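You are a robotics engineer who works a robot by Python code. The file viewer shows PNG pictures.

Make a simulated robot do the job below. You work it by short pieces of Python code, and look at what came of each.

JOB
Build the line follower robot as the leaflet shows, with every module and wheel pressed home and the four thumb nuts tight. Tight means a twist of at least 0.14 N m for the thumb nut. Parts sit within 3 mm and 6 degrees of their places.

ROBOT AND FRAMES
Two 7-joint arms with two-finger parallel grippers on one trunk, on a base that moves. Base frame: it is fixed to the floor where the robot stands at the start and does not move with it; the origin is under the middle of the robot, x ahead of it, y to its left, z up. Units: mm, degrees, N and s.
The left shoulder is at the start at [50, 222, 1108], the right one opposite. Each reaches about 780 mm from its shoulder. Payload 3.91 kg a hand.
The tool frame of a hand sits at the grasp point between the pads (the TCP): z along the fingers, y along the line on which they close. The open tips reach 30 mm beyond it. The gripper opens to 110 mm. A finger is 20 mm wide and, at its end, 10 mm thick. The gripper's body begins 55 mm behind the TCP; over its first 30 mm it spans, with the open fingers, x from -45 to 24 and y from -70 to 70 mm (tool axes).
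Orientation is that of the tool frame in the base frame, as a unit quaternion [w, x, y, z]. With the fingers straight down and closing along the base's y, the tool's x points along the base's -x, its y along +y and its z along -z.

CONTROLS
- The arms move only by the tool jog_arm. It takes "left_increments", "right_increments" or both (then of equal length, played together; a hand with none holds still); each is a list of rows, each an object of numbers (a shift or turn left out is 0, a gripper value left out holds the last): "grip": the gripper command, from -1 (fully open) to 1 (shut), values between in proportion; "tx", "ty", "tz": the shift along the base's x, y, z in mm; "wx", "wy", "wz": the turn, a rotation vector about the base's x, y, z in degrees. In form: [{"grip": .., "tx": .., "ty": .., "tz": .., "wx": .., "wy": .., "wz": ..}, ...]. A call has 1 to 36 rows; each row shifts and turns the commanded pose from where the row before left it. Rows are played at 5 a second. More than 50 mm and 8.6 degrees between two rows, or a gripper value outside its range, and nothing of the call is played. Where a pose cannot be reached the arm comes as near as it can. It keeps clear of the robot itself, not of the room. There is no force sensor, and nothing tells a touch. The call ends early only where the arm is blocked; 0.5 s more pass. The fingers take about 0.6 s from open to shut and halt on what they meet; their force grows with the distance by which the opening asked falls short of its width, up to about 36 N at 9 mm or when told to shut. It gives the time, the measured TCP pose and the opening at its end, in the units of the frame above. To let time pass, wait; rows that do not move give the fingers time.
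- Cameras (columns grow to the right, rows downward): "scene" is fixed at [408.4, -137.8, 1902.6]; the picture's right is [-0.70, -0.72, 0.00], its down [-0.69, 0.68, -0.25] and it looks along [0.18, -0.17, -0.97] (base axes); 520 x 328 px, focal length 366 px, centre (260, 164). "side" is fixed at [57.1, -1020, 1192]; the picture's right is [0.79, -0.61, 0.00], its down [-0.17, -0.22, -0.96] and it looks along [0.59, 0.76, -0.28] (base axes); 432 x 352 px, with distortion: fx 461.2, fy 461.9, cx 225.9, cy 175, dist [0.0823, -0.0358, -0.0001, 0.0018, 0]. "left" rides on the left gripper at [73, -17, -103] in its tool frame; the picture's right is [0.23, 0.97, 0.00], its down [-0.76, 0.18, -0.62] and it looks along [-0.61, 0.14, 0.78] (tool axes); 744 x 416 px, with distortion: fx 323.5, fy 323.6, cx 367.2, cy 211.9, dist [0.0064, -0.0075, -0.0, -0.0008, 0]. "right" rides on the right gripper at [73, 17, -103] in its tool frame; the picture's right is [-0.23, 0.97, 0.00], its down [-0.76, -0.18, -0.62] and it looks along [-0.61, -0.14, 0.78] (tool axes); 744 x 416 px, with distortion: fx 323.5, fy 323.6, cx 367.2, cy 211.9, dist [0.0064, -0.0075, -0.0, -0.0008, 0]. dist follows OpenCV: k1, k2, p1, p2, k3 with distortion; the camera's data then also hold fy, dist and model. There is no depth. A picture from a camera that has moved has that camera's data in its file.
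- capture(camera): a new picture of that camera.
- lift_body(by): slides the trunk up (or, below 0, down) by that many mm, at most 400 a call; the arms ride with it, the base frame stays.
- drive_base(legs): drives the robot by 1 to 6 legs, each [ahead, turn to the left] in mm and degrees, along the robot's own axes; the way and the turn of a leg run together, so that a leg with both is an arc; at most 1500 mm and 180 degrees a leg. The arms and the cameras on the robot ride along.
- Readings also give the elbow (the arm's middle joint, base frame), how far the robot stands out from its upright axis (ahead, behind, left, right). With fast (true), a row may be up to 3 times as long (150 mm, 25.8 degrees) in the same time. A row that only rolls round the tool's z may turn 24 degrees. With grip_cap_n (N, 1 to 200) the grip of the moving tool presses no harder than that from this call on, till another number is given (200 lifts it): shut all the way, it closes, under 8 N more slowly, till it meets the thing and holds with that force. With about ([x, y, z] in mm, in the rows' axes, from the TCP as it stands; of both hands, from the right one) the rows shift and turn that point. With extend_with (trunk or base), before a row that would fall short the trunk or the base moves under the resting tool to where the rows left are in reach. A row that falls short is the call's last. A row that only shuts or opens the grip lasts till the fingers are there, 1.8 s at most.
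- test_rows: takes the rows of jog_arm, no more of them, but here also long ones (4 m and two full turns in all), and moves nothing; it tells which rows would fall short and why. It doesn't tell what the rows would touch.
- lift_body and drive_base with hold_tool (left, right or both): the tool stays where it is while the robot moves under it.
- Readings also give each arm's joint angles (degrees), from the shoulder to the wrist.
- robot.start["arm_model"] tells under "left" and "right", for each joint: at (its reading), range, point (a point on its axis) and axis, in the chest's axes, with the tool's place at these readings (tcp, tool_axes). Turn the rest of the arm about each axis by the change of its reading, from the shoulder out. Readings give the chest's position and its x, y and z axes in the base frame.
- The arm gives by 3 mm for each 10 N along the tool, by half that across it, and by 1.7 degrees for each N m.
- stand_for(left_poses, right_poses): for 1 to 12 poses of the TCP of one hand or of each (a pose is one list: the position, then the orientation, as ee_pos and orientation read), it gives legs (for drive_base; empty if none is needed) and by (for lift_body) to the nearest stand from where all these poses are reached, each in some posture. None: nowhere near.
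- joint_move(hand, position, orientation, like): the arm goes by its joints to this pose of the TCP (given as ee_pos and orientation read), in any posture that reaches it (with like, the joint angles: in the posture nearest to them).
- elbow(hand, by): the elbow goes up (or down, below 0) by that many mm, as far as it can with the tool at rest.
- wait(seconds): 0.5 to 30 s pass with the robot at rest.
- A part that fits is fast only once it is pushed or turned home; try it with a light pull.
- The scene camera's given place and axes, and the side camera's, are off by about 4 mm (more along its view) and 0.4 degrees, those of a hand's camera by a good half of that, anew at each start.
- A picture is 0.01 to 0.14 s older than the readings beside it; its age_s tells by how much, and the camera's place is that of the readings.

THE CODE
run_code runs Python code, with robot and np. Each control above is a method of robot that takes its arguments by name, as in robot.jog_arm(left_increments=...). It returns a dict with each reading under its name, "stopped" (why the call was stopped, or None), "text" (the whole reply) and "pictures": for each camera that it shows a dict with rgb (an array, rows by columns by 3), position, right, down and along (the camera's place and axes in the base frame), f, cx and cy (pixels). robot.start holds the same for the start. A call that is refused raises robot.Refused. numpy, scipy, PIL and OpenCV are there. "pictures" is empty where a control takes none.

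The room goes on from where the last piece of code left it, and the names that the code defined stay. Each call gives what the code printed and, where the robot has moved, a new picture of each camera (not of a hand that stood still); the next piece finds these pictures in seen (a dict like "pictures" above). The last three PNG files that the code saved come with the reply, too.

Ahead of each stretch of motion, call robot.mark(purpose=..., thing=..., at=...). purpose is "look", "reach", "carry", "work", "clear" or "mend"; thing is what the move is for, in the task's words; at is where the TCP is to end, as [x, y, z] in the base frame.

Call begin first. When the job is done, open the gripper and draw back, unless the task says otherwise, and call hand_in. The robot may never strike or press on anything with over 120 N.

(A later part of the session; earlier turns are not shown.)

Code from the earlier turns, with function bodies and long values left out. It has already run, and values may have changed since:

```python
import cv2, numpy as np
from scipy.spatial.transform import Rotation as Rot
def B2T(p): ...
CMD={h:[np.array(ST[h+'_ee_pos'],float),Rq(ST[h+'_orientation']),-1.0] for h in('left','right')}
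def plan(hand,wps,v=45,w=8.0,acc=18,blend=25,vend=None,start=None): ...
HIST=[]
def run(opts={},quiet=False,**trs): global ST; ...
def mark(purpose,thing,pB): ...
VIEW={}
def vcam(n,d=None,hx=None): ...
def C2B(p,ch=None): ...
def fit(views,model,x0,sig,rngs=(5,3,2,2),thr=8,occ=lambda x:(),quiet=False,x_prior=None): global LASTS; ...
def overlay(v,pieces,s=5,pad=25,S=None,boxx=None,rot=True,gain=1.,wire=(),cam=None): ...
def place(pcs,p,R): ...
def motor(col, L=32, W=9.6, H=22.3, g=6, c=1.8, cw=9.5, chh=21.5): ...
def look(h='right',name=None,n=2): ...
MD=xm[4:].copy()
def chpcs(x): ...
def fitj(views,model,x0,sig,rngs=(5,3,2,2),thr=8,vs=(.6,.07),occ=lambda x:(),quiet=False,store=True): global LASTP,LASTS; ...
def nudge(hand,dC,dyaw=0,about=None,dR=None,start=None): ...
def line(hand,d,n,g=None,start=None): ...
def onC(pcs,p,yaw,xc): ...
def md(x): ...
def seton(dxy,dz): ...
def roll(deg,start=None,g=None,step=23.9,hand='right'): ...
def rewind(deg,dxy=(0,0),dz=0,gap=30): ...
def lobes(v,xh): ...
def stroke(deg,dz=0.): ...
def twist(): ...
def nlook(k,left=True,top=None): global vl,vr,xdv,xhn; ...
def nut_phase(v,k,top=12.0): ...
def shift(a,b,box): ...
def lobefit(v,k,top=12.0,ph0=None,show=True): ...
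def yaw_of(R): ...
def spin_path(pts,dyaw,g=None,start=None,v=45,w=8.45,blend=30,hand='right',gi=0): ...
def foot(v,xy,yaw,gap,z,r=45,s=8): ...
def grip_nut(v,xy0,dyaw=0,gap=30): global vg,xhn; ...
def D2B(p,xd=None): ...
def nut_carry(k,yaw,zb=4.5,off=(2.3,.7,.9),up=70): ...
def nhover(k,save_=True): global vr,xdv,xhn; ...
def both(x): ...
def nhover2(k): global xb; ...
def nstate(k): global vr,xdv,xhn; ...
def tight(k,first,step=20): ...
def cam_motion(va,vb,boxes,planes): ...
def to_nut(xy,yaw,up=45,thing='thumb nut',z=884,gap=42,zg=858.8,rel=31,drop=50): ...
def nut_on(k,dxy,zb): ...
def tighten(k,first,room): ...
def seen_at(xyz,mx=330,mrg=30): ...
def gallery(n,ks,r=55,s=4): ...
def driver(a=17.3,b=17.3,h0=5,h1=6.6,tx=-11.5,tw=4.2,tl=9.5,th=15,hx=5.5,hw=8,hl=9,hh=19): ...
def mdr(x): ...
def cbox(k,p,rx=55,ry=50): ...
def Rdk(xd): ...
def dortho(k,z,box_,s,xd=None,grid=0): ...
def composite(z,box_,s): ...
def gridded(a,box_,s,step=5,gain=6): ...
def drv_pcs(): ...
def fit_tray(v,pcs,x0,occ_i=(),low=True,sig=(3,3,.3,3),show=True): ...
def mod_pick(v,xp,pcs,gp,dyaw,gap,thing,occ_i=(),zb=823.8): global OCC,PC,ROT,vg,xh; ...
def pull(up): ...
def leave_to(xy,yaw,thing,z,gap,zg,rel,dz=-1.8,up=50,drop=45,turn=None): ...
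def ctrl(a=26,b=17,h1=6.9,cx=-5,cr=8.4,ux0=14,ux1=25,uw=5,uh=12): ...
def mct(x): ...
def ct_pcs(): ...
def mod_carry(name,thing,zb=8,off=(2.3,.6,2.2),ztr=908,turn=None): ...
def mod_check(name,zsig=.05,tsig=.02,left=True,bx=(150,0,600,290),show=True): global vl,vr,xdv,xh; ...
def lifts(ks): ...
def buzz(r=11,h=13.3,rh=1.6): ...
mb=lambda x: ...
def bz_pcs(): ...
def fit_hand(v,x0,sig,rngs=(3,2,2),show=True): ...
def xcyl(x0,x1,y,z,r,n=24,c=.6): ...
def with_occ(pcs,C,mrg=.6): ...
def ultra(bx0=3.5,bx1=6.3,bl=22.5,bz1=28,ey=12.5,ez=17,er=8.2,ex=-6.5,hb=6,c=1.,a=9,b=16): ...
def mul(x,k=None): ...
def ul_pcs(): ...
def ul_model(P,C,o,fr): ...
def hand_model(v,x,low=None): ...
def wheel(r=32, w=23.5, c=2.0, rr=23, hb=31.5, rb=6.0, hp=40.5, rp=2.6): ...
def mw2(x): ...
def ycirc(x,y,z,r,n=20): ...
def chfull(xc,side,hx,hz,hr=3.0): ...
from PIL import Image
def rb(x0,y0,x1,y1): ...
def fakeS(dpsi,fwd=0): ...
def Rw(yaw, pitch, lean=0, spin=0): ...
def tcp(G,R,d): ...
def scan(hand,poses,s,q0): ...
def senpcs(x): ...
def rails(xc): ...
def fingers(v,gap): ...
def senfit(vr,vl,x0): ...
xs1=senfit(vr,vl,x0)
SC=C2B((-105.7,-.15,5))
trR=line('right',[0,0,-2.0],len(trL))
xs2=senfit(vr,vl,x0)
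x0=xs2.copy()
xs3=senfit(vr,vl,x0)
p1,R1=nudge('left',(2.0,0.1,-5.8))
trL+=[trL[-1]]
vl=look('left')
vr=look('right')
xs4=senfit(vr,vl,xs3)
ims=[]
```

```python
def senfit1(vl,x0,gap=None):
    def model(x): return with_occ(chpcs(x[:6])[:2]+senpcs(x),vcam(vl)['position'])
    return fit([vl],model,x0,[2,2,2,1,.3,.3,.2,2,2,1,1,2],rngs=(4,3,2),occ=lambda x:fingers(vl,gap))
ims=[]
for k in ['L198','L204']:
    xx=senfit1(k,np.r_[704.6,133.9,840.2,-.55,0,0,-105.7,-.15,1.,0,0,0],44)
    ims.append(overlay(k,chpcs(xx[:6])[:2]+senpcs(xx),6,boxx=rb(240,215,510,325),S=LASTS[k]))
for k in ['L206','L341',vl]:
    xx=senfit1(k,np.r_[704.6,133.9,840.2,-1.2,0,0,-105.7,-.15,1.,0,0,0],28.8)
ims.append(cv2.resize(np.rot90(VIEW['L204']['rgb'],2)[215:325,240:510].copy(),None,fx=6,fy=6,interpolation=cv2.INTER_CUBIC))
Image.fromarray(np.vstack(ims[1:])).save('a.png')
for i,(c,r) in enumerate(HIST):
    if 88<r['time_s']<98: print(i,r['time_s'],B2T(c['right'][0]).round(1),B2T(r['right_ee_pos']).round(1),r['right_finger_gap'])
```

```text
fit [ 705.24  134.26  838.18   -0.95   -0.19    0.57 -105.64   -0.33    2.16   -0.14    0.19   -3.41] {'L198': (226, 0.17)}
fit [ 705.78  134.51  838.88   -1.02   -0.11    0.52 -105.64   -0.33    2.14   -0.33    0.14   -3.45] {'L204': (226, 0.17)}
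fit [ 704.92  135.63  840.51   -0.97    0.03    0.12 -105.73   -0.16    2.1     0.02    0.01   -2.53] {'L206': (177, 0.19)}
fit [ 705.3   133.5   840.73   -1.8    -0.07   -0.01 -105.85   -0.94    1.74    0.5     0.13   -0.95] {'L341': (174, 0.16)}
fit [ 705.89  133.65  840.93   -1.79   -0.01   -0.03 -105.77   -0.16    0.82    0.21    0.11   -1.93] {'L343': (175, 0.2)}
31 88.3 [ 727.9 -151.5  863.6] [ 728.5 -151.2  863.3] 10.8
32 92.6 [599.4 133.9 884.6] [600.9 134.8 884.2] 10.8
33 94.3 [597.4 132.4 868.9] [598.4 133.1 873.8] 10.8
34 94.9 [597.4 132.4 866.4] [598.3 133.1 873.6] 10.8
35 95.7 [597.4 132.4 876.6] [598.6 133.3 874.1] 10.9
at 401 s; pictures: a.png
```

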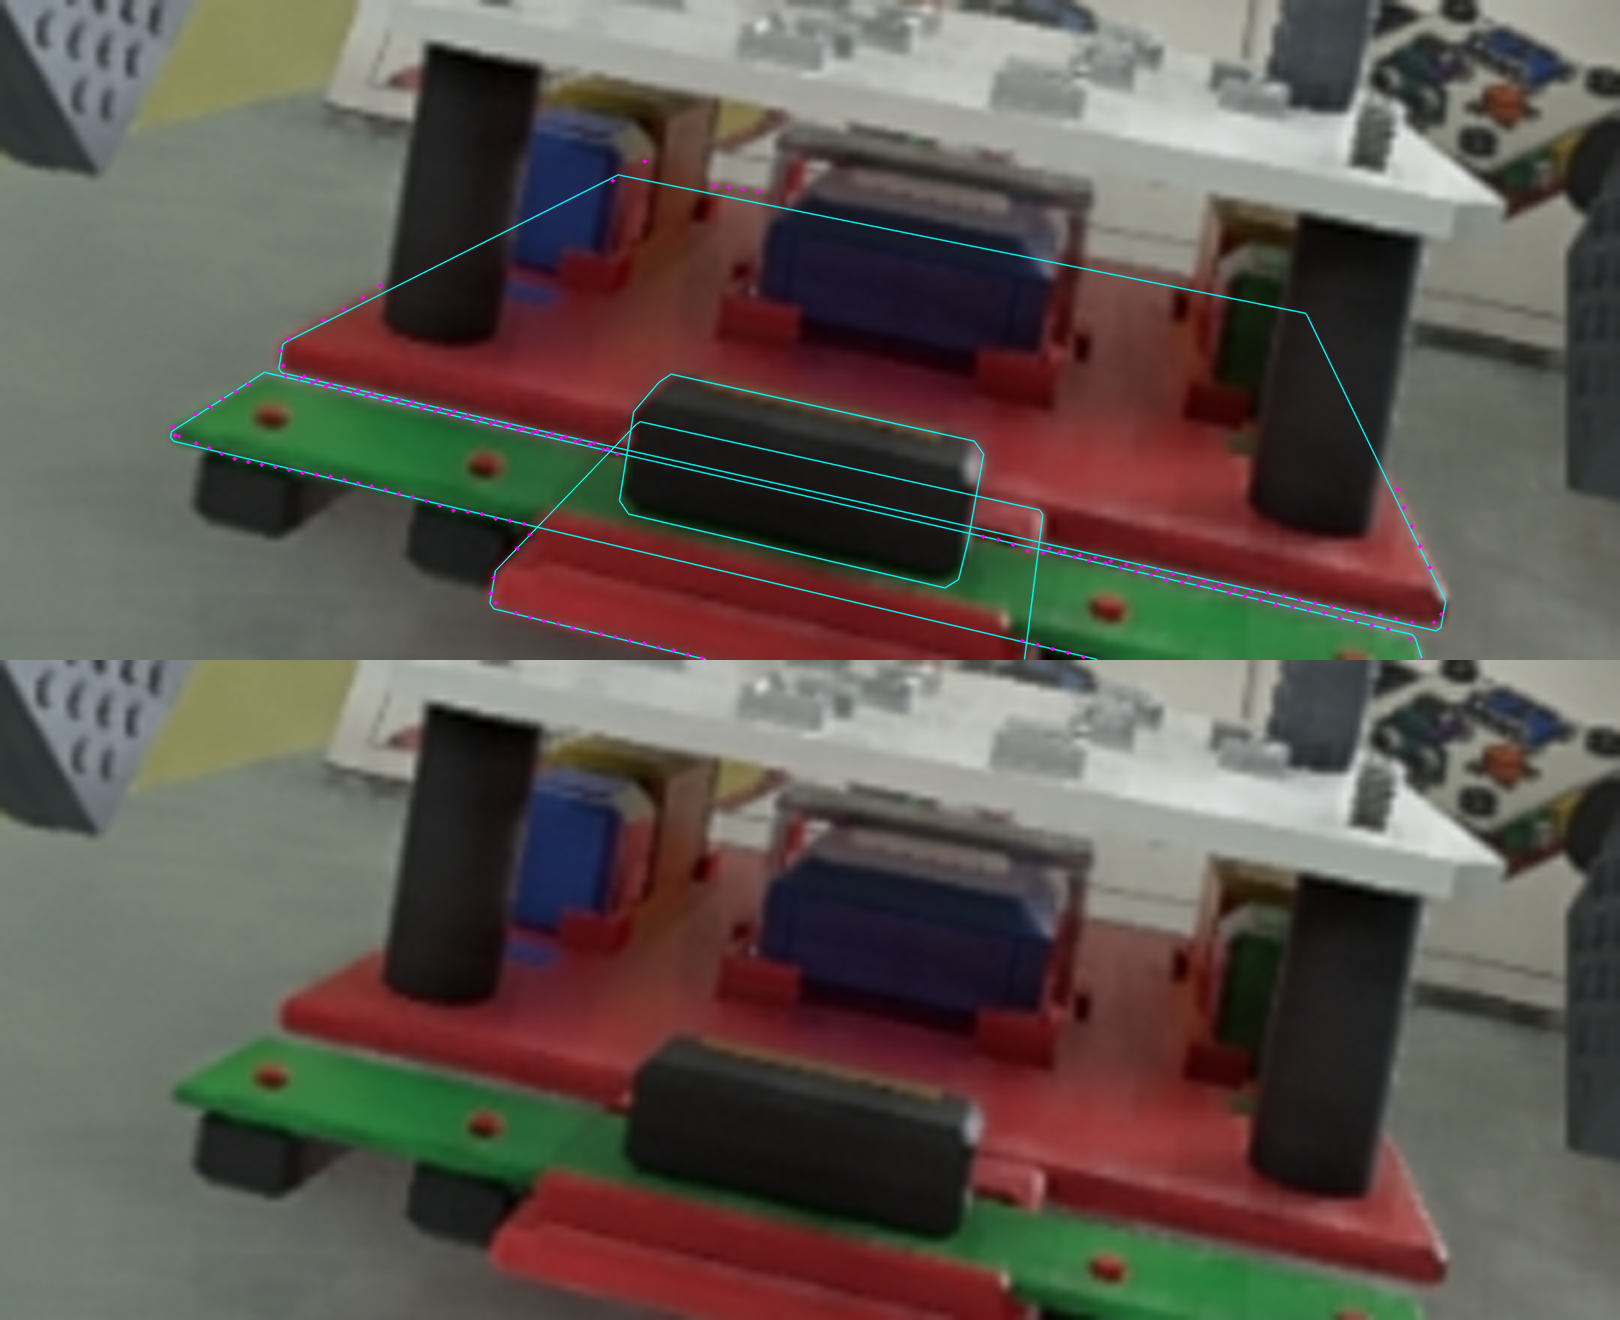

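```python
p1,R1=nudge('left',(-2.0,-.3,6.0))
trL=plan('left',[(p1,R1,1.0)],v=3,acc=4);trR=line('right',[0,0,2.0],len(trL))
mark('work','line sensor',p1);run(left=trL,right=trR)
def sencheck(keys):
    ims=[]
    for k in keys:
        im=np.rot90(VIEW[k]['rgb'],2)[225:335,290:450].copy()
        im=cv2.resize(im,None,fx=4,fy=4,interpolation=cv2.INTER_CUBIC);cv2.putText(im,k,(5,25),0,.9,(255,255,0),2);ims.append(im)
    Image.fromarray(np.hstack(ims)).save('a.png')
vl=look('left');vr=look('right');xs5=senfit(vr,vl,xs4);senfit1(vl,np.r_[704.6,133.9,840.2,-1.2,0,0,-105.7,-.15,1.,0,0,0],28.8);vn=vl
if xs5[8]<1.7:
    trL=line('left',[0,0,2.2],2);run(left=trL)
    vl=look('left');vr=look('right');xs6=senfit(vr,vl,xs5);senfit1(vl,np.r_[704.6,133.9,840.2,-1.2,0,0,-105.7,-.15,1.,0,0,0],28.8)
sencheck(['L343',vn,vl])
```

```text
left T [582.74 136.87 870.7 ] read-cmd [ 1.05  0.65 -0.56] rot [ 0.04 -0.61  0.09] gap 28.8 q [104.5, -6.8, -124.1, 101.3, 35.3, -48.1, 107.2]
right T [651.29 134.9  921.5 ] read-cmd [2.66 1.08 2.04] rot [-0.13  0.1   0.53] gap 43.8 q [76.9, 38.8, -69.9, 92.0, 80.1, -102.1, 86.5]
fitj [ 704.27  133.88  839.52   -1.58    0.06    0.65 -105.81    0.41    0.87   -0.07   -0.06   -2.3 ] {'R346': (303, 0.19, array([ 0.34, -0.05, -0.01, -0.03, -0.12, -0.01])), 'L345': (178, 0.21, array([-0.33,  0.04,  0.03,  0.03,  0.11,  0.01]))}
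fit [ 705.39  133.78  840.62   -1.75    0.04   -0.02 -105.75    0.02    0.83    0.15   -0.01   -1.92] {'L345': (177, 0.2)}
left T [582.5 136.6 871.3] read-cmd [ 0.81  0.38 -2.16] rot [-0.03  0.    0.08] gap 28.8 q [105.6, -7.4, -124.6, 101.1, 36.5, -47.1, 107.4]
fitj [ 704.24  133.5   839.78   -1.61    0.07    1.05 -105.78    0.37    0.87   -0.08   -0.07   -2.34] {'R348': (300, 0.19, array([-0.14,  0.24, -0.86, -0.03, -0.17, -0.01])), 'L347': (171, 0.2, array([ 0.15, -0.21,  0.82,  0.02,  0.11,  0.01]))}
fit [ 704.77  133.74  840.05   -1.64    0.05    0.4  -105.75   -0.04    0.83    0.23    0.05   -2.02] {'L347': (177, 0.2)}
at 403 s; pictures: scene, side, a.png
```

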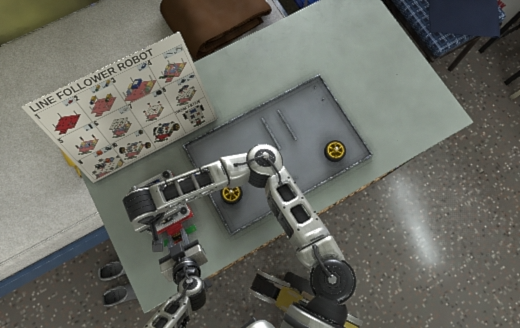

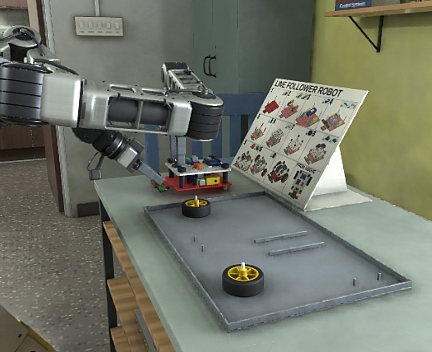

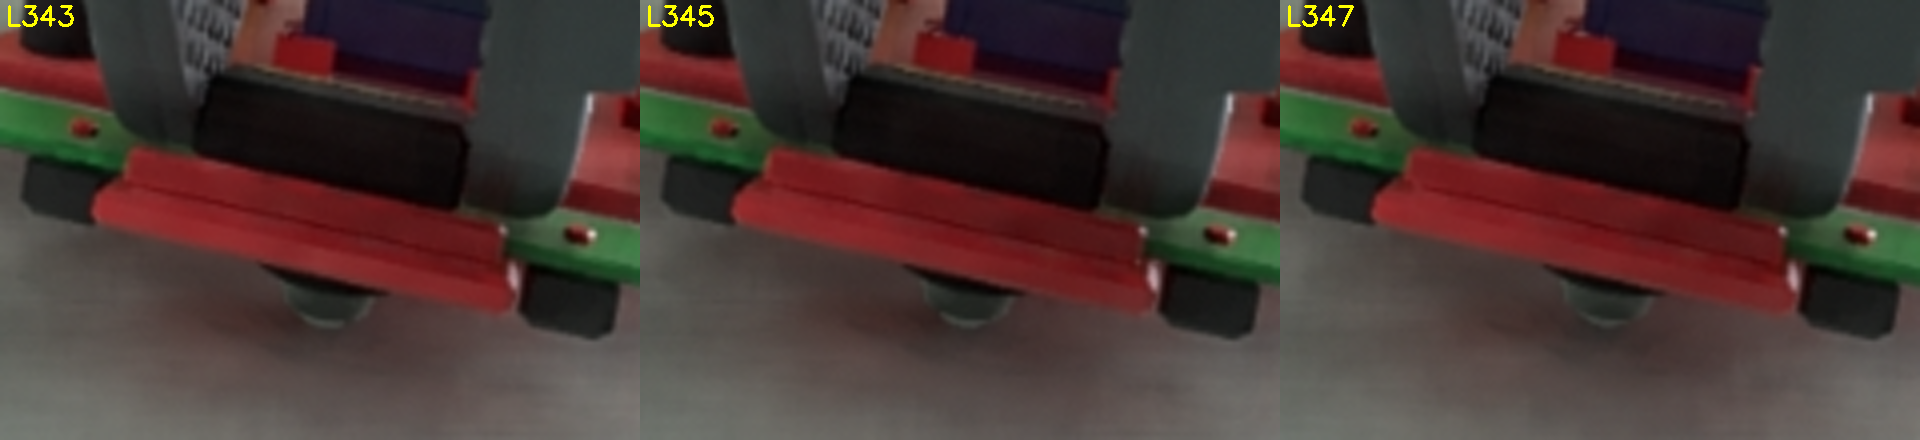

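```python
ks=list(VIEW.keys())
for k in ks:
    V=VIEW[k]
    if V['h']=='right' and k[1:].isdigit() and 100<int(k[1:])<200: print(k,B2T(V['P']).round(1),'cmd z %.1f g %.2f'%(V['cmd'][0][2],V['cmd'][2]) if 'cmd' in V else '')
print(VIEW['R338'].keys())
for i,(c,r) in enumerate(HIST[:50]):
    print(i,r['time_s'],B2T(c['right'][0]).round(1),'%.1f'%(r['right_ee_pos'][2]-c['right'][0][2]),r['right_finger_gap'],'| L',B2T(c['left'][0]).round(1),r['left_finger_gap'])
```

```text
R101 [ 624.2 -203.7  857.6] cmd z 858.5 g 1.00
R102 [719.4 185.8 882.8] cmd z 883.8 g 1.00
R106 [719.5 185.5 874.7] cmd z 873.8 g 1.00
R108 [719.6 184.7 876.5] cmd z 877.0 g 1.00
R110 [719.7 184.7 876.3] cmd z 877.0 g 1.00
R112 [720.2 184.1 875.6] cmd z 868.0 g 1.00
R114 [720.3 184.2 875.4] cmd z 864.5 g 1.00
R116 [720.2 184.4 875.6] cmd z 877.5 g 1.00
R120 [ 664.4 -420.9  898.3] cmd z 900.0 g 0.27
R121 [ 663.5 -420.9  858.1] cmd z 858.5 g 1.00
R122 [721.1  84.3 882.3] cmd z 883.7 g 1.00
R124 [720.5  83.4 874. ] cmd z 868.0 g 1.00
R126 [720.6  83.5 875.8] cmd z 878.2 g 1.00
R130 [790.6 -78.5 895.9] cmd z 897.0 g 0.05
R131 [789.9 -78.5 859.5] cmd z 859.6 g 1.00
R132 [707.7 135.  885.1] cmd z 885.9 g 1.00
R134 [706.  133.4 876.2] cmd z 868.5 g 1.00
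R136 [706.5 133.  878.7] cmd z 878.8 g 1.00
R138 [707.7 133.8 882.1] cmd z 876.6 g 1.00
R140 [705.2 134.1 876.3] cmd z 876.8 g 1.00
R142 [705.4 133.2 877.9] cmd z 878.0 g 1.00
R144 [ 796.6 -397.5  899.6] cmd z 900.0 g -0.02
R145 [ 795.5 -396.6  861.4] cmd z 861.7 g 1.00
R146 [706.7 134.3 900.8] cmd z 901.0 g 1.00
R148 [706.7 134.3 900.8] cmd z 901.0 g 1.00
R150 [705.2 133.9 877.7] cmd z 870.8 g 1.00
R152 [704.9 133.9 877.7] cmd z 880.2 g 1.00
R154 [ 728.1 -151.6  900. ] cmd z 900.0 g 0.53
R156 [ 728.6 -151.   863.5] cmd z 863.6 g 1.00
R158 [600.7 135.5 884.4] cmd z 884.6 g 1.00
R160 [598.4 133.1 874.2] cmd z 868.9 g 1.00
R162 [598.4 133.1 874. ] cmd z 866.4 g 1.00
R164 [598.6 133.  874.5] cmd z 876.6 g 1.00
R166 [ 579.4 -197.2  903.4] cmd z 905.0 g 0.45
R167 [ 580.9 -198.   877.3] cmd z 878.7 g 1.00
R168 [649.2  85.5 944.7] cmd z 944.0 g 1.00
R170 [649.2  85.5 944.7] cmd z 944.0 g 1.00
R172 [647.6  83.9 895.1] cmd z 893.4 g 1.00
R174 [ 580.7 -242.4  901.7] cmd z 903.0 g 0.49
R175 [ 579.  -244.5  877.7] cmd z 878.6 g 1.00
R176 [765.3  84.6 944.5] cmd z 944.2 g 1.00
R178 [763.7  84.  895.3] cmd z 894.6 g 1.00
R180 [ 757.4 -449.1  903.4] cmd z 903.0 g 0.49
R181 [ 756.  -450.5  878.5] cmd z 877.6 g 1.00
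R182 [765.8 184.6 944.2] cmd z 943.6 g 1.00
R184 [764.1 184.1 894.6] cmd z 893.6 g 1.00
R186 [ 803.4 -449.4  902.7] cmd z 903.0 g 0.49
R187 [ 802.7 -449.9  877.3] cmd z 878.0 g 1.00
R188 [650.5 185.7 945.1] cmd z 944.2 g 1.00
R190 [649.1 184.9 938.3] cmd z 936.5 g 1.00
R192 [648.9 185.2 894.8] cmd z 894.3 g 1.00
R194 [ 743.6 -278.2  888.5] cmd z 888.0 g -0.82
R196 [ 743.1 -278.3  866.3] cmd z 865.1 g 1.00
R197 [708.9 133.9 930.3] cmd z 927.5 g 1.00
R199 [708.9 133.8 923.5] cmd z 921.0 g 1.00
dict_keys(['h', 'P', 'R', 'rgb', 'd', 'gap', 'cmd'])
0 9.0 [ 911.4   84.8 1069.5] -0.5 0.0 | L [ 515.9  175.4 1150.3] 110.3
1 10.6 [845.4  82.8 948.5] -1.8 0.0 | L [ 515.9  175.4 1150.3] 110.3
2 17.1 [655. 118. 945.] -0.2 110.0 | L [669.6 307.6 915.6] 0.0
3 19.8 [ 623.9 -203.7  900. ] -2.8 40.4 | L [669.6 307.6 915.6] 0.0
4 21.5 [ 623.8 -204.4  858.5] -0.8 18.7 | L [669.6 307.6 915.6] 0.0
5 26.3 [719.2 185.1 883.8] -1.1 18.7 | L [669.6 307.6 915.6] 0.0
6 27.7 [719.9 184.4 873.8] 0.2 18.7 | L [669.6 307.6 915.6] 0.0
7 31.2 [719.9 184.4 877. ] 0.4 18.7 | L [564.1 135.6 894.3] 63.8
8 33.1 [719.9 184.4 877. ] 0.2 18.7 | L [600.6 134.5 853.4] 43.4
9 34.3 [719.9 184.4 868. ] 7.8 18.7 | L [600.6 134.5 853.4] 43.4
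10 34.9 [719.9 184.4 864.5] 11.2 18.7 | L [600.6 134.5 853.4] 43.4
11 36.1 [719.9 184.4 877.5] -1.9 18.7 | L [600.6 134.5 853.4] 43.4
12 40.9 [ 663.6 -421.1  900. ] -1.3 40.6 | L [600.6 134.5 853.4] 43.4
13 42.5 [ 663.3 -421.2  858.5] -0.2 18.6 | L [600.6 134.5 853.4] 43.4
14 46.4 [719.7  84.8 883.7] -1.2 18.6 | L [600.6 134.5 853.4] 43.4
15 48.0 [719.7  84.3 868. ] 5.2 18.6 | L [600.6 134.5 853.4] 43.4
16 48.9 [719.7  84.3 878.2] -2.8 18.6 | L [600.6 134.5 853.4] 43.4
17 52.9 [789.4 -78.1 897. ] -1.4 51.8 | L [600.6 134.5 853.4] 43.3
18 54.5 [789.3 -77.7 859.6] -0.3 36.2 | L [600.6 134.5 853.4] 43.3
19 57.9 [706.5 134.6 885.9] -0.9 36.2 | L [600.6 134.5 853.4] 43.3
20 59.4 [705.6 134.3 868.5] 7.7 36.2 | L [600.6 134.5 853.4] 43.3
21 60.5 [705.6 134.3 878.8] -0.1 36.2 | L [600.6 134.5 853.4] 43.3
22 62.3 [706.1 134.6 876.6] 5.1 36.2 | L [600.6 134.5 853.4] 43.3
23 64.2 [704.9 134.2 876.8] -0.8 36.2 | L [600.6 134.5 853.4] 43.3
24 66.3 [704.9 134.2 878. ] 0.7 36.2 | L [600.6 134.5 853.4] 43.3
25 71.8 [ 795.2 -396.9  900. ] 0.3 55.0 | L [600.6 134.5 853.4] 43.3
26 73.7 [ 794.1 -396.6  861.7] -0.7 44.1 | L [600.6 134.5 853.4] 43.3
27 77.6 [704.6 134.5 901. ] -0.5 44.1 | L [600.6 134.5 853.4] 43.3
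28 79.9 [702.8 134.4 870.8] 6.6 44.1 | L [600.6 134.5 853.4] 43.3
29 80.6 [702.8 134.4 880.2] -2.8 44.1 | L [600.6 134.5 853.4] 43.3
30 86.6 [ 728.2 -151.9  900. ] -0.5 26.1 | L [631.2 230.7 892.2] 24.3
31 88.3 [ 727.9 -151.5  863.6] -0.3 10.8 | L [641.8 202.  880.3] 3.9
32 92.6 [599.4 133.9 884.6] -0.4 10.8 | L [641.8 202.  880.3] 3.9
33 94.3 [597.4 132.4 868.9] 4.9 10.8 | L [641.8 202.  880.3] 3.9
34 94.9 [597.4 132.4 866.4] 7.2 10.8 | L [641.8 202.  880.3] 3.9
35 95.7 [597.4 132.4 876.6] -2.5 10.9 | L [641.8 202.  880.3] 3.9
36 99.1 [ 579.4 -198.2  905. ] -0.1 29.9 | L [641.8 202.  880.3] 3.9
37 100.6 [ 579.4 -198.6  878.7] -0.7 13.0 | L [641.8 202.  880.3] 3.9
38 103.4 [647.3  84.7 944. ] 1.8 13.0 | L [641.8 202.  880.3] 3.9
39 104.6 [645.7  83.5 935.7] -0.8 13.0 | L [641.8 202.  880.3] 3.9
40 106.0 [645.7  83.5 893.4] 1.5 13.0 | L [641.8 202.  880.3] 3.9
41 109.5 [ 578.9 -243.4  903. ] -1.5 28.2 | L [641.8 202.  880.3] 3.9
42 111.0 [ 578.  -244.7  878.6] -1.5 12.8 | L [641.8 202.  880.3] 3.9
43 114.7 [763.4  83.4 944.2] 0.4 12.8 | L [641.8 202.  880.3] 3.9
44 116.0 [762.8  83.4 936.9] -0.2 12.8 | L [641.8 202.  880.3] 3.9
45 117.4 [762.8  83.4 894.6] 1.0 12.8 | L [641.8 202.  880.3] 3.9
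46 121.7 [ 755.  -449.8  903. ] -0.2 27.7 | L [641.8 202.  880.3] 3.9
47 123.1 [ 753.1 -450.4  877.6] 0.5 12.8 | L [641.8 202.  880.3] 3.9
48 127.4 [763.7 184.1 943.6] 0.2 12.8 | L [641.8 202.  880.3] 3.9
49 128.7 [762.2 183.6 935.9] 1.0 12.8 | L [641.8 202.  880.3] 3.9
at 403 s; pictures: none, as the robot has not moved
```

```python
ims=[]
for k in ['L161','L163','L165','L169']:
    im=np.rot90(VIEW[k]['rgb'],2).copy();cv2.putText(im,k,(5,25),0,.9,(255,255,0),2);ims.append(im)
Image.fromarray(np.vstack([np.hstack(ims[:2]),np.hstack(ims[2:])])).save('a.png')
ims=[]
for k in ['R160','R162','R164','R168']:
    im=np.rot90(VIEW[k]['rgb'],2).copy();cv2.putText(im,k,(5,25),0,.9,(255,255,0),2);ims.append(im)
Image.fromarray(np.vstack([np.hstack(ims[:2]),np.hstack(ims[2:])])).save('b.png')
```

```text
at 403 s; pictures: a.png, b.png
```

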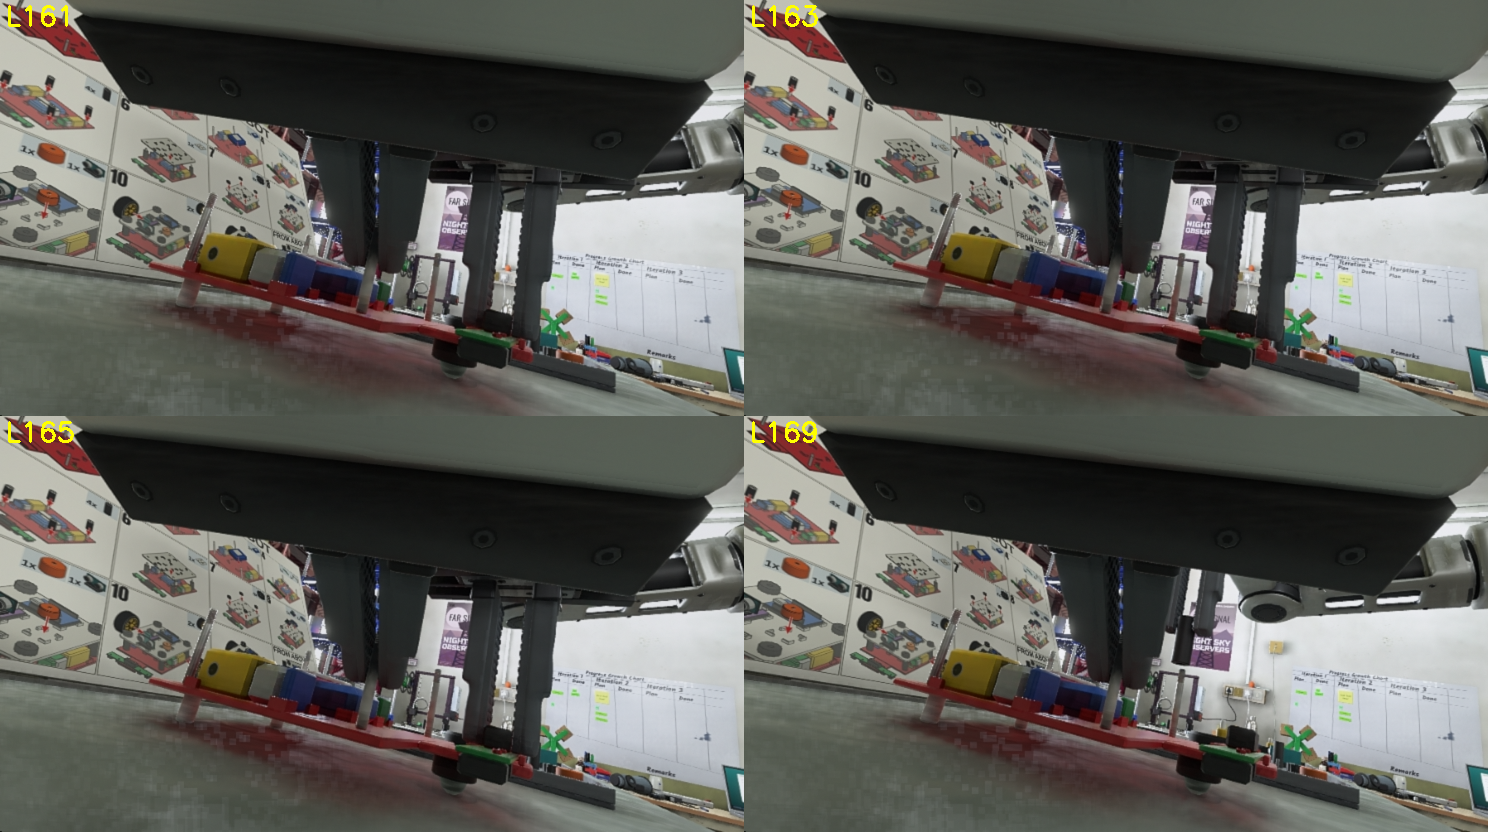

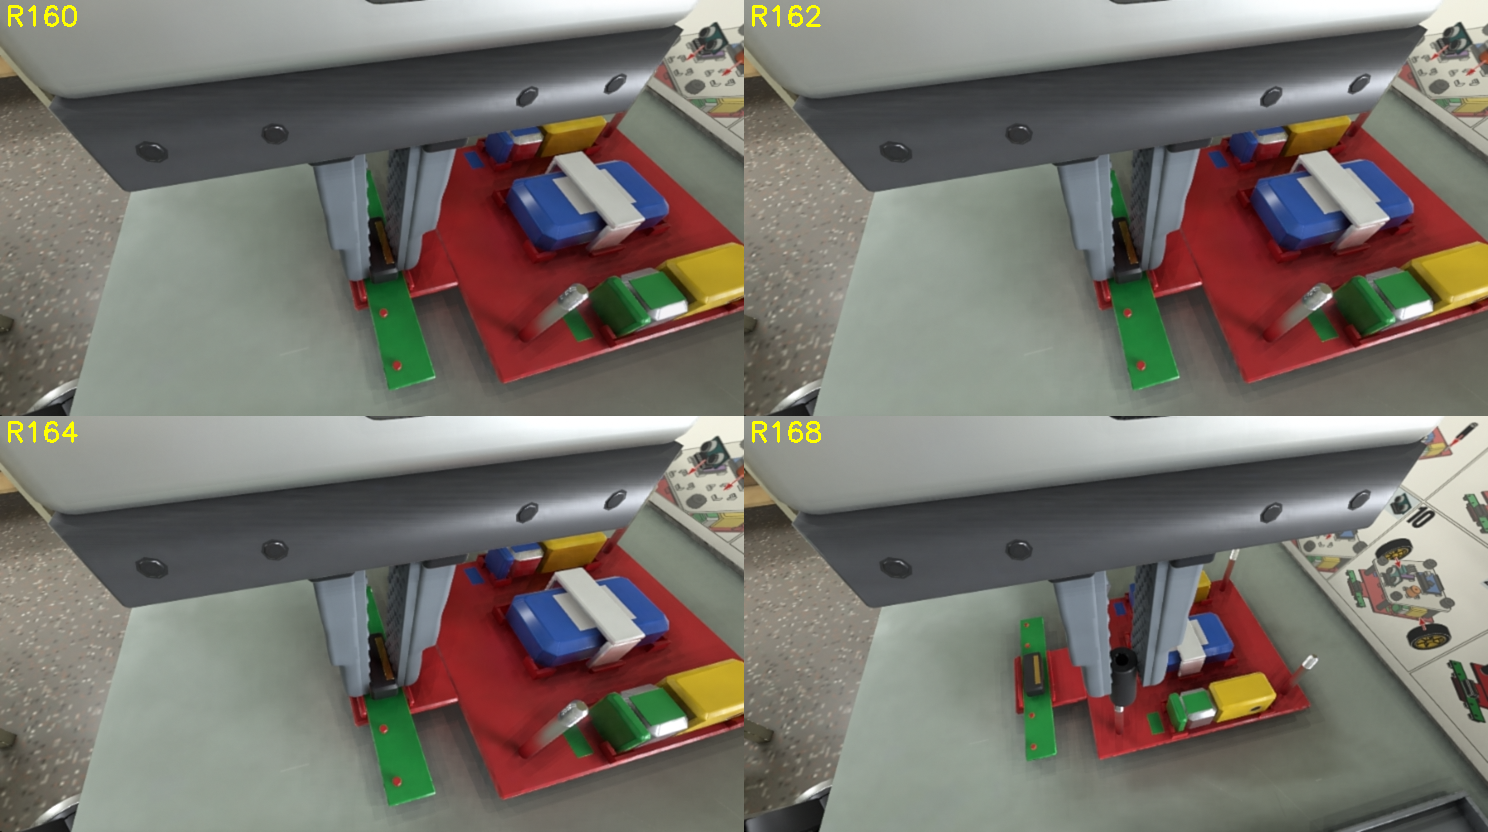

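```python
ks_=['L159','L161','L163','L165','L169','L173','L177','L185']
ims=[]
for k in ks_:
    im=np.rot90(VIEW[k]['rgb'],2)[305:385,410:545].copy()
    im=cv2.resize(np.clip(im*1.7,0,255).astype(np.uint8),None,fx=6,fy=6,interpolation=cv2.INTER_CUBIC);cv2.putText(im,k,(5,25),0,.9,(255,255,0),2);ims.append(im)
    try: print(k,'board',shift('L161',k,rb(464,328,506,356)).round(2),'tongue',shift('L161',k,rb(375,310,425,338)).round(2),'caster',shift('L161',k,rb(428,345,456,382)).round(2),'lip',shift('L161',k,rb(516,345,538,366)).round(2))
    except Exception as e: print(k,e)
Image.fromarray(np.vstack([np.hstack(ims[i:i+2]) for i in (0,2,4,6)])).save('a.png')
```

```text
L159 OpenCV(4.12.0) /io/opencv/modules/video/src/ecc.cpp:589: error: (-7:Iterations do not converge) The algorithm stopped before its convergence. The correlation is going to be minimized. Images may be uncorrelated or non-overlapped in function 'findTransformECC'

L161 board [-0.  0.] tongue [-0. -0.] caster [-0. -0.] lip [-0. -0.]
L163 board [ 0.5  -0.62] tongue [ 0.46 -0.08] caster [ 0.08 -0.09] lip [ 0.07 -0.17]
L165 board [ 0.3  -0.09] tongue [-0.32 -0.08] caster [ 0.09 -0.1 ] lip [-0.14 -0.71]
L169 board [-0.64  0.16] tongue [-0.67 -0.27] caster [-0.31 -0.15] lip [-0.56 -0.26]
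L173 board [-0.77  0.09] tongue [4.91 0.68] caster [-0.25 -0.1 ] lip [-0.35 -0.15]
L177 board [-0.77  0.15] tongue [5.14 0.78] caster [-0.22 -0.09] lip [-0.6   0.06]
L185 board [-0.57  0.26] tongue [5.25 0.77] caster [-0.15 -0.11] lip [-0.38  0.24]
at 403 s; pictures: a.png
```

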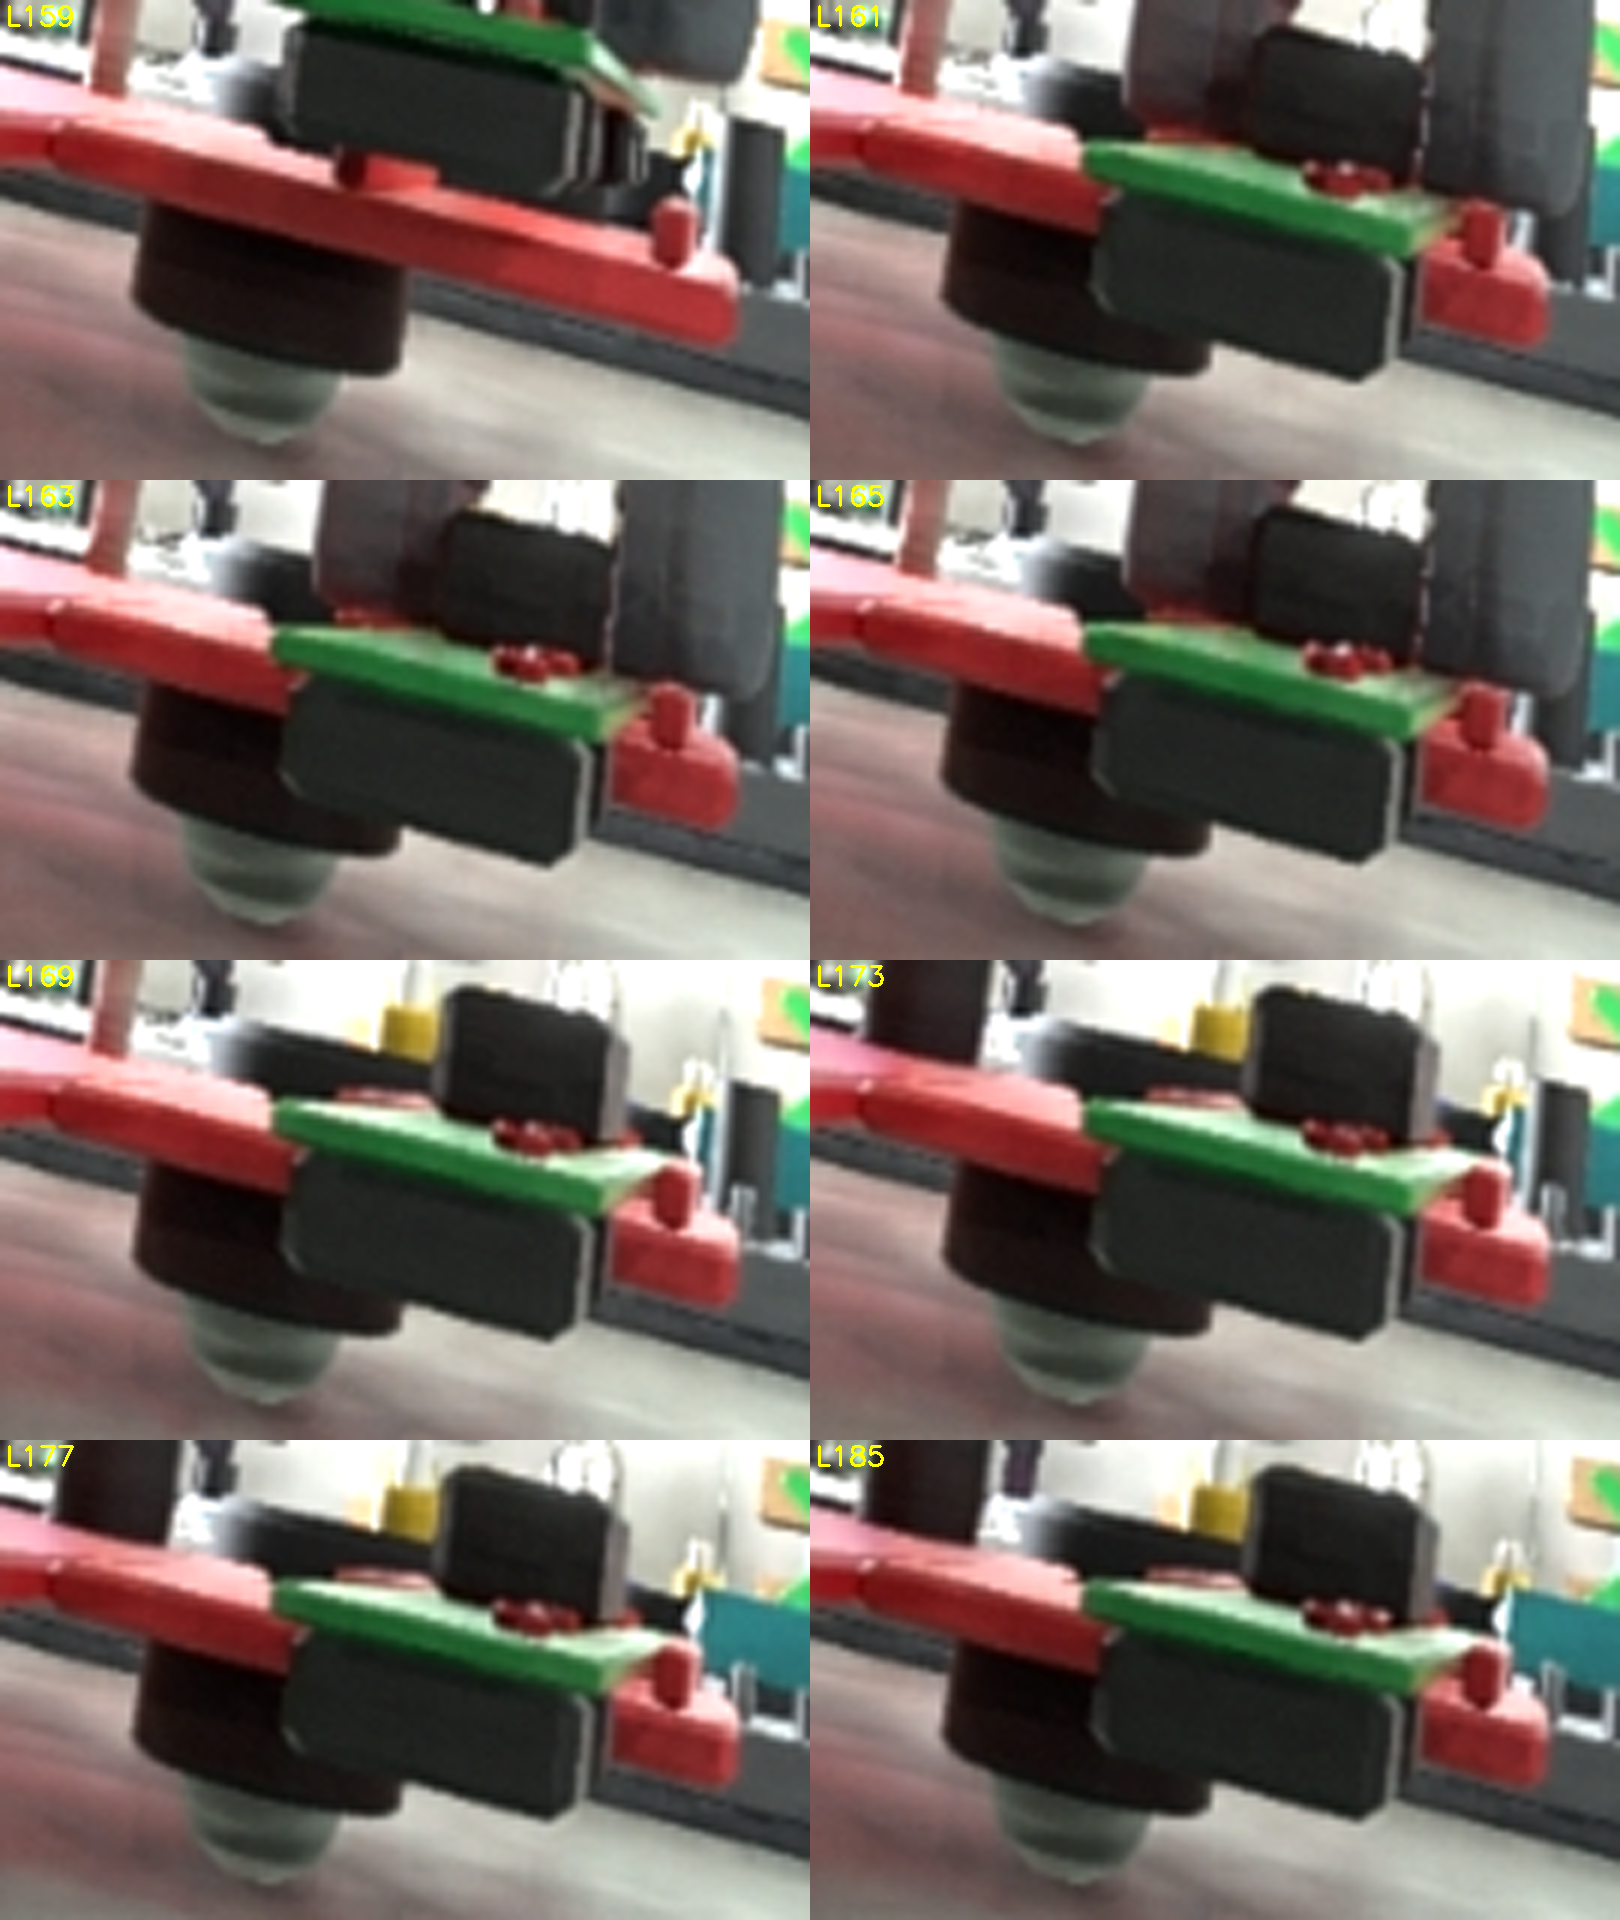

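```python
ims=[]
for k in ['L111','L113','L115','L117','L123','L125','L127','L133']:
    im=np.rot90(VIEW[k]['rgb'],2)[150:290,230:530].copy()
    im=cv2.resize(np.clip(im*1.4,0,255).astype(np.uint8),None,fx=3,fy=3,interpolation=cv2.INTER_CUBIC);cv2.putText(im,k,(5,25),0,.9,(255,255,0),2);ims.append(im)
Image.fromarray(np.vstack([np.hstack(ims[i:i+2]) for i in (0,2,4,6)])).save('a.png')
```

```text
at 403 s; pictures: a.png
```

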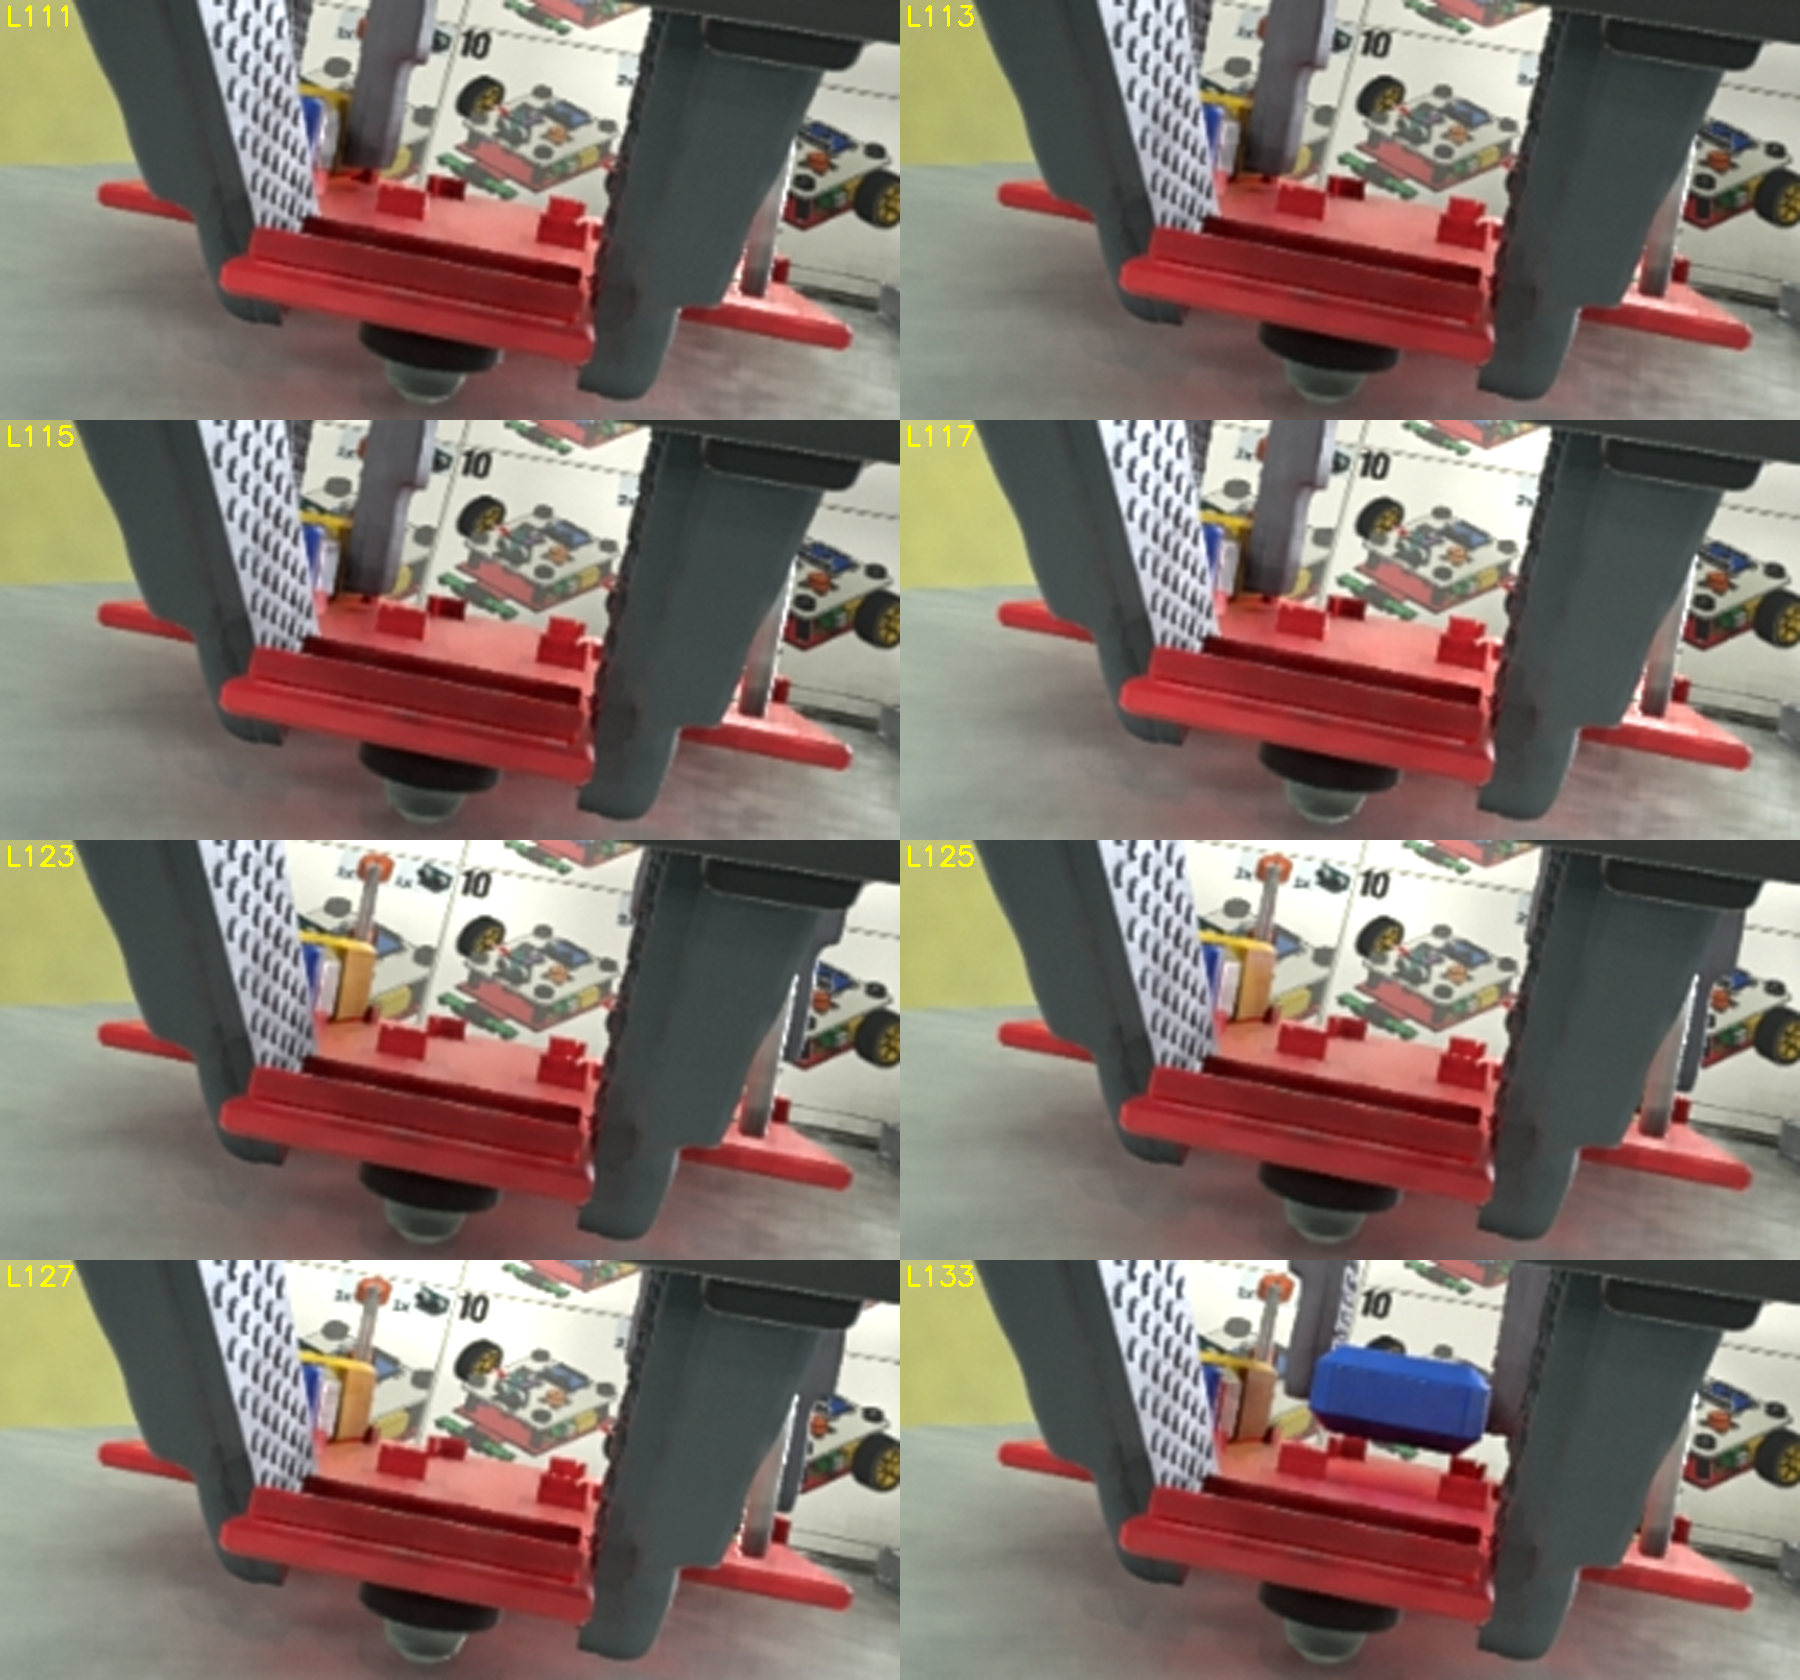

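```python
def mmodel(x):
    xc=x[:6]
    def m(col,sy,p):
        return onC(place(motor(col,*MD),np.zeros(3),Rot.from_rotvec([0,p[3],0],degrees=True).as_matrix()),(9+p[0],50*sy+p[1],p[2]),0,xc)
    return chpcs(xc)[:2]+m('bluered',1,x[6:10])+m('greenred',-1,x[10:14])
def mfit(views,extra=lambda x:[]):
    def model(x,T): return {v:with_occ(mmodel(x)+extra(x),vcam(v)['position']) for v in views}
    def occ(x):
        o=[]
        for v in views:
            if VIEW[v]['h']=='right' and len(views)==1: o+=fingers(v,VIEW[v]['gap'])
        return o
    return fitj(views,model,np.r_[704.6,133.9,840.2,-.55,0,0,0,0,1.2,0,0,0,1.2,0],[2,2,2,1,.5,.5,.3,.2,2,1,.3,.2,2,1],rngs=(4,3,2),occ=occ,store=False)
for v in ['R160','R164','R168','R176','R182','R188','L169']:
    xx=mfit([v])
ims=[]
for k,b in [('R164',(560,230,744,380)),('L169',(140,190,324,340))]:
    im=np.rot90(VIEW[k]['rgb'],2)[b[1]:b[3],b[0]:b[2]].copy()
    im=cv2.resize(np.clip(im*1.3,0,255).astype(np.uint8),None,fx=5,fy=5,interpolation=cv2.INTER_CUBIC);cv2.putText(im,k,(5,25),0,.9,(255,255,0),2);ims.append(im)
Image.fromarray(np.hstack(ims)).save('a.png')
```

```text
fitj [704.46 133.78 840.16  -0.28  -0.04  -0.34   0.07  -0.     0.58   0.61   0.33  -0.13   1.69   0.21] {'R160': (379, 0.17, array([ 0.02,  0.01,  0.  ,  0.  ,  0.01, -0.  ]))}
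fitj [704.47 133.61 840.03  -0.28  -0.09  -0.18   0.06  -0.01   0.55   0.69   0.52  -0.16   1.72  -0.03] {'R164': (379, 0.13, array([ 0.02,  0.02,  0.02,  0.  ,  0.  , -0.  ]))}
fitj [704.24 133.18 840.65  -0.52  -0.31  -0.11  -0.01   0.     1.12   0.02   0.03  -0.04   1.14   1.07] {'R168': (303, 0.19, array([ 0.05,  0.05, -0.04,  0.01,  0.  ,  0.  ]))}
fitj [705.35 134.16 840.66  -0.22  -0.15  -0.03   0.01   0.     1.04  -0.58   0.     0.05   1.89   0.  ] {'R176': (174, 0.06, array([-0.07, -0.01, -0.04,  0.  ,  0.  , -0.  ]))}
fitj [705.45 133.9  841.14  -0.3    0.2    0.04  -0.     0.     1.2   -0.    -0.02   0.1    0.9   -0.15] {'R182': (207, 0.07, array([-0.07,  0.02, -0.08, -0.  ,  0.  , -0.  ]))}
fitj [704.52 134.14 840.45  -0.15  -0.05  -0.06   0.09   0.07   0.28   0.22   0.1   -0.02   0.63   0.4 ] {'R188': (197, 0.06, array([ 0.  , -0.02, -0.02,  0.  ,  0.  , -0.  ]))}
fitj [704.49 134.03 839.96  -0.93  -0.04  -0.13   0.2   -0.01   0.94  -0.5    0.22   0.04   0.14   0.39] {'L169': (237, 0.24, array([ 0.01, -0.01,  0.02,  0.  ,  0.  ,  0.  ]))}
at 403 s; pictures: a.png
```

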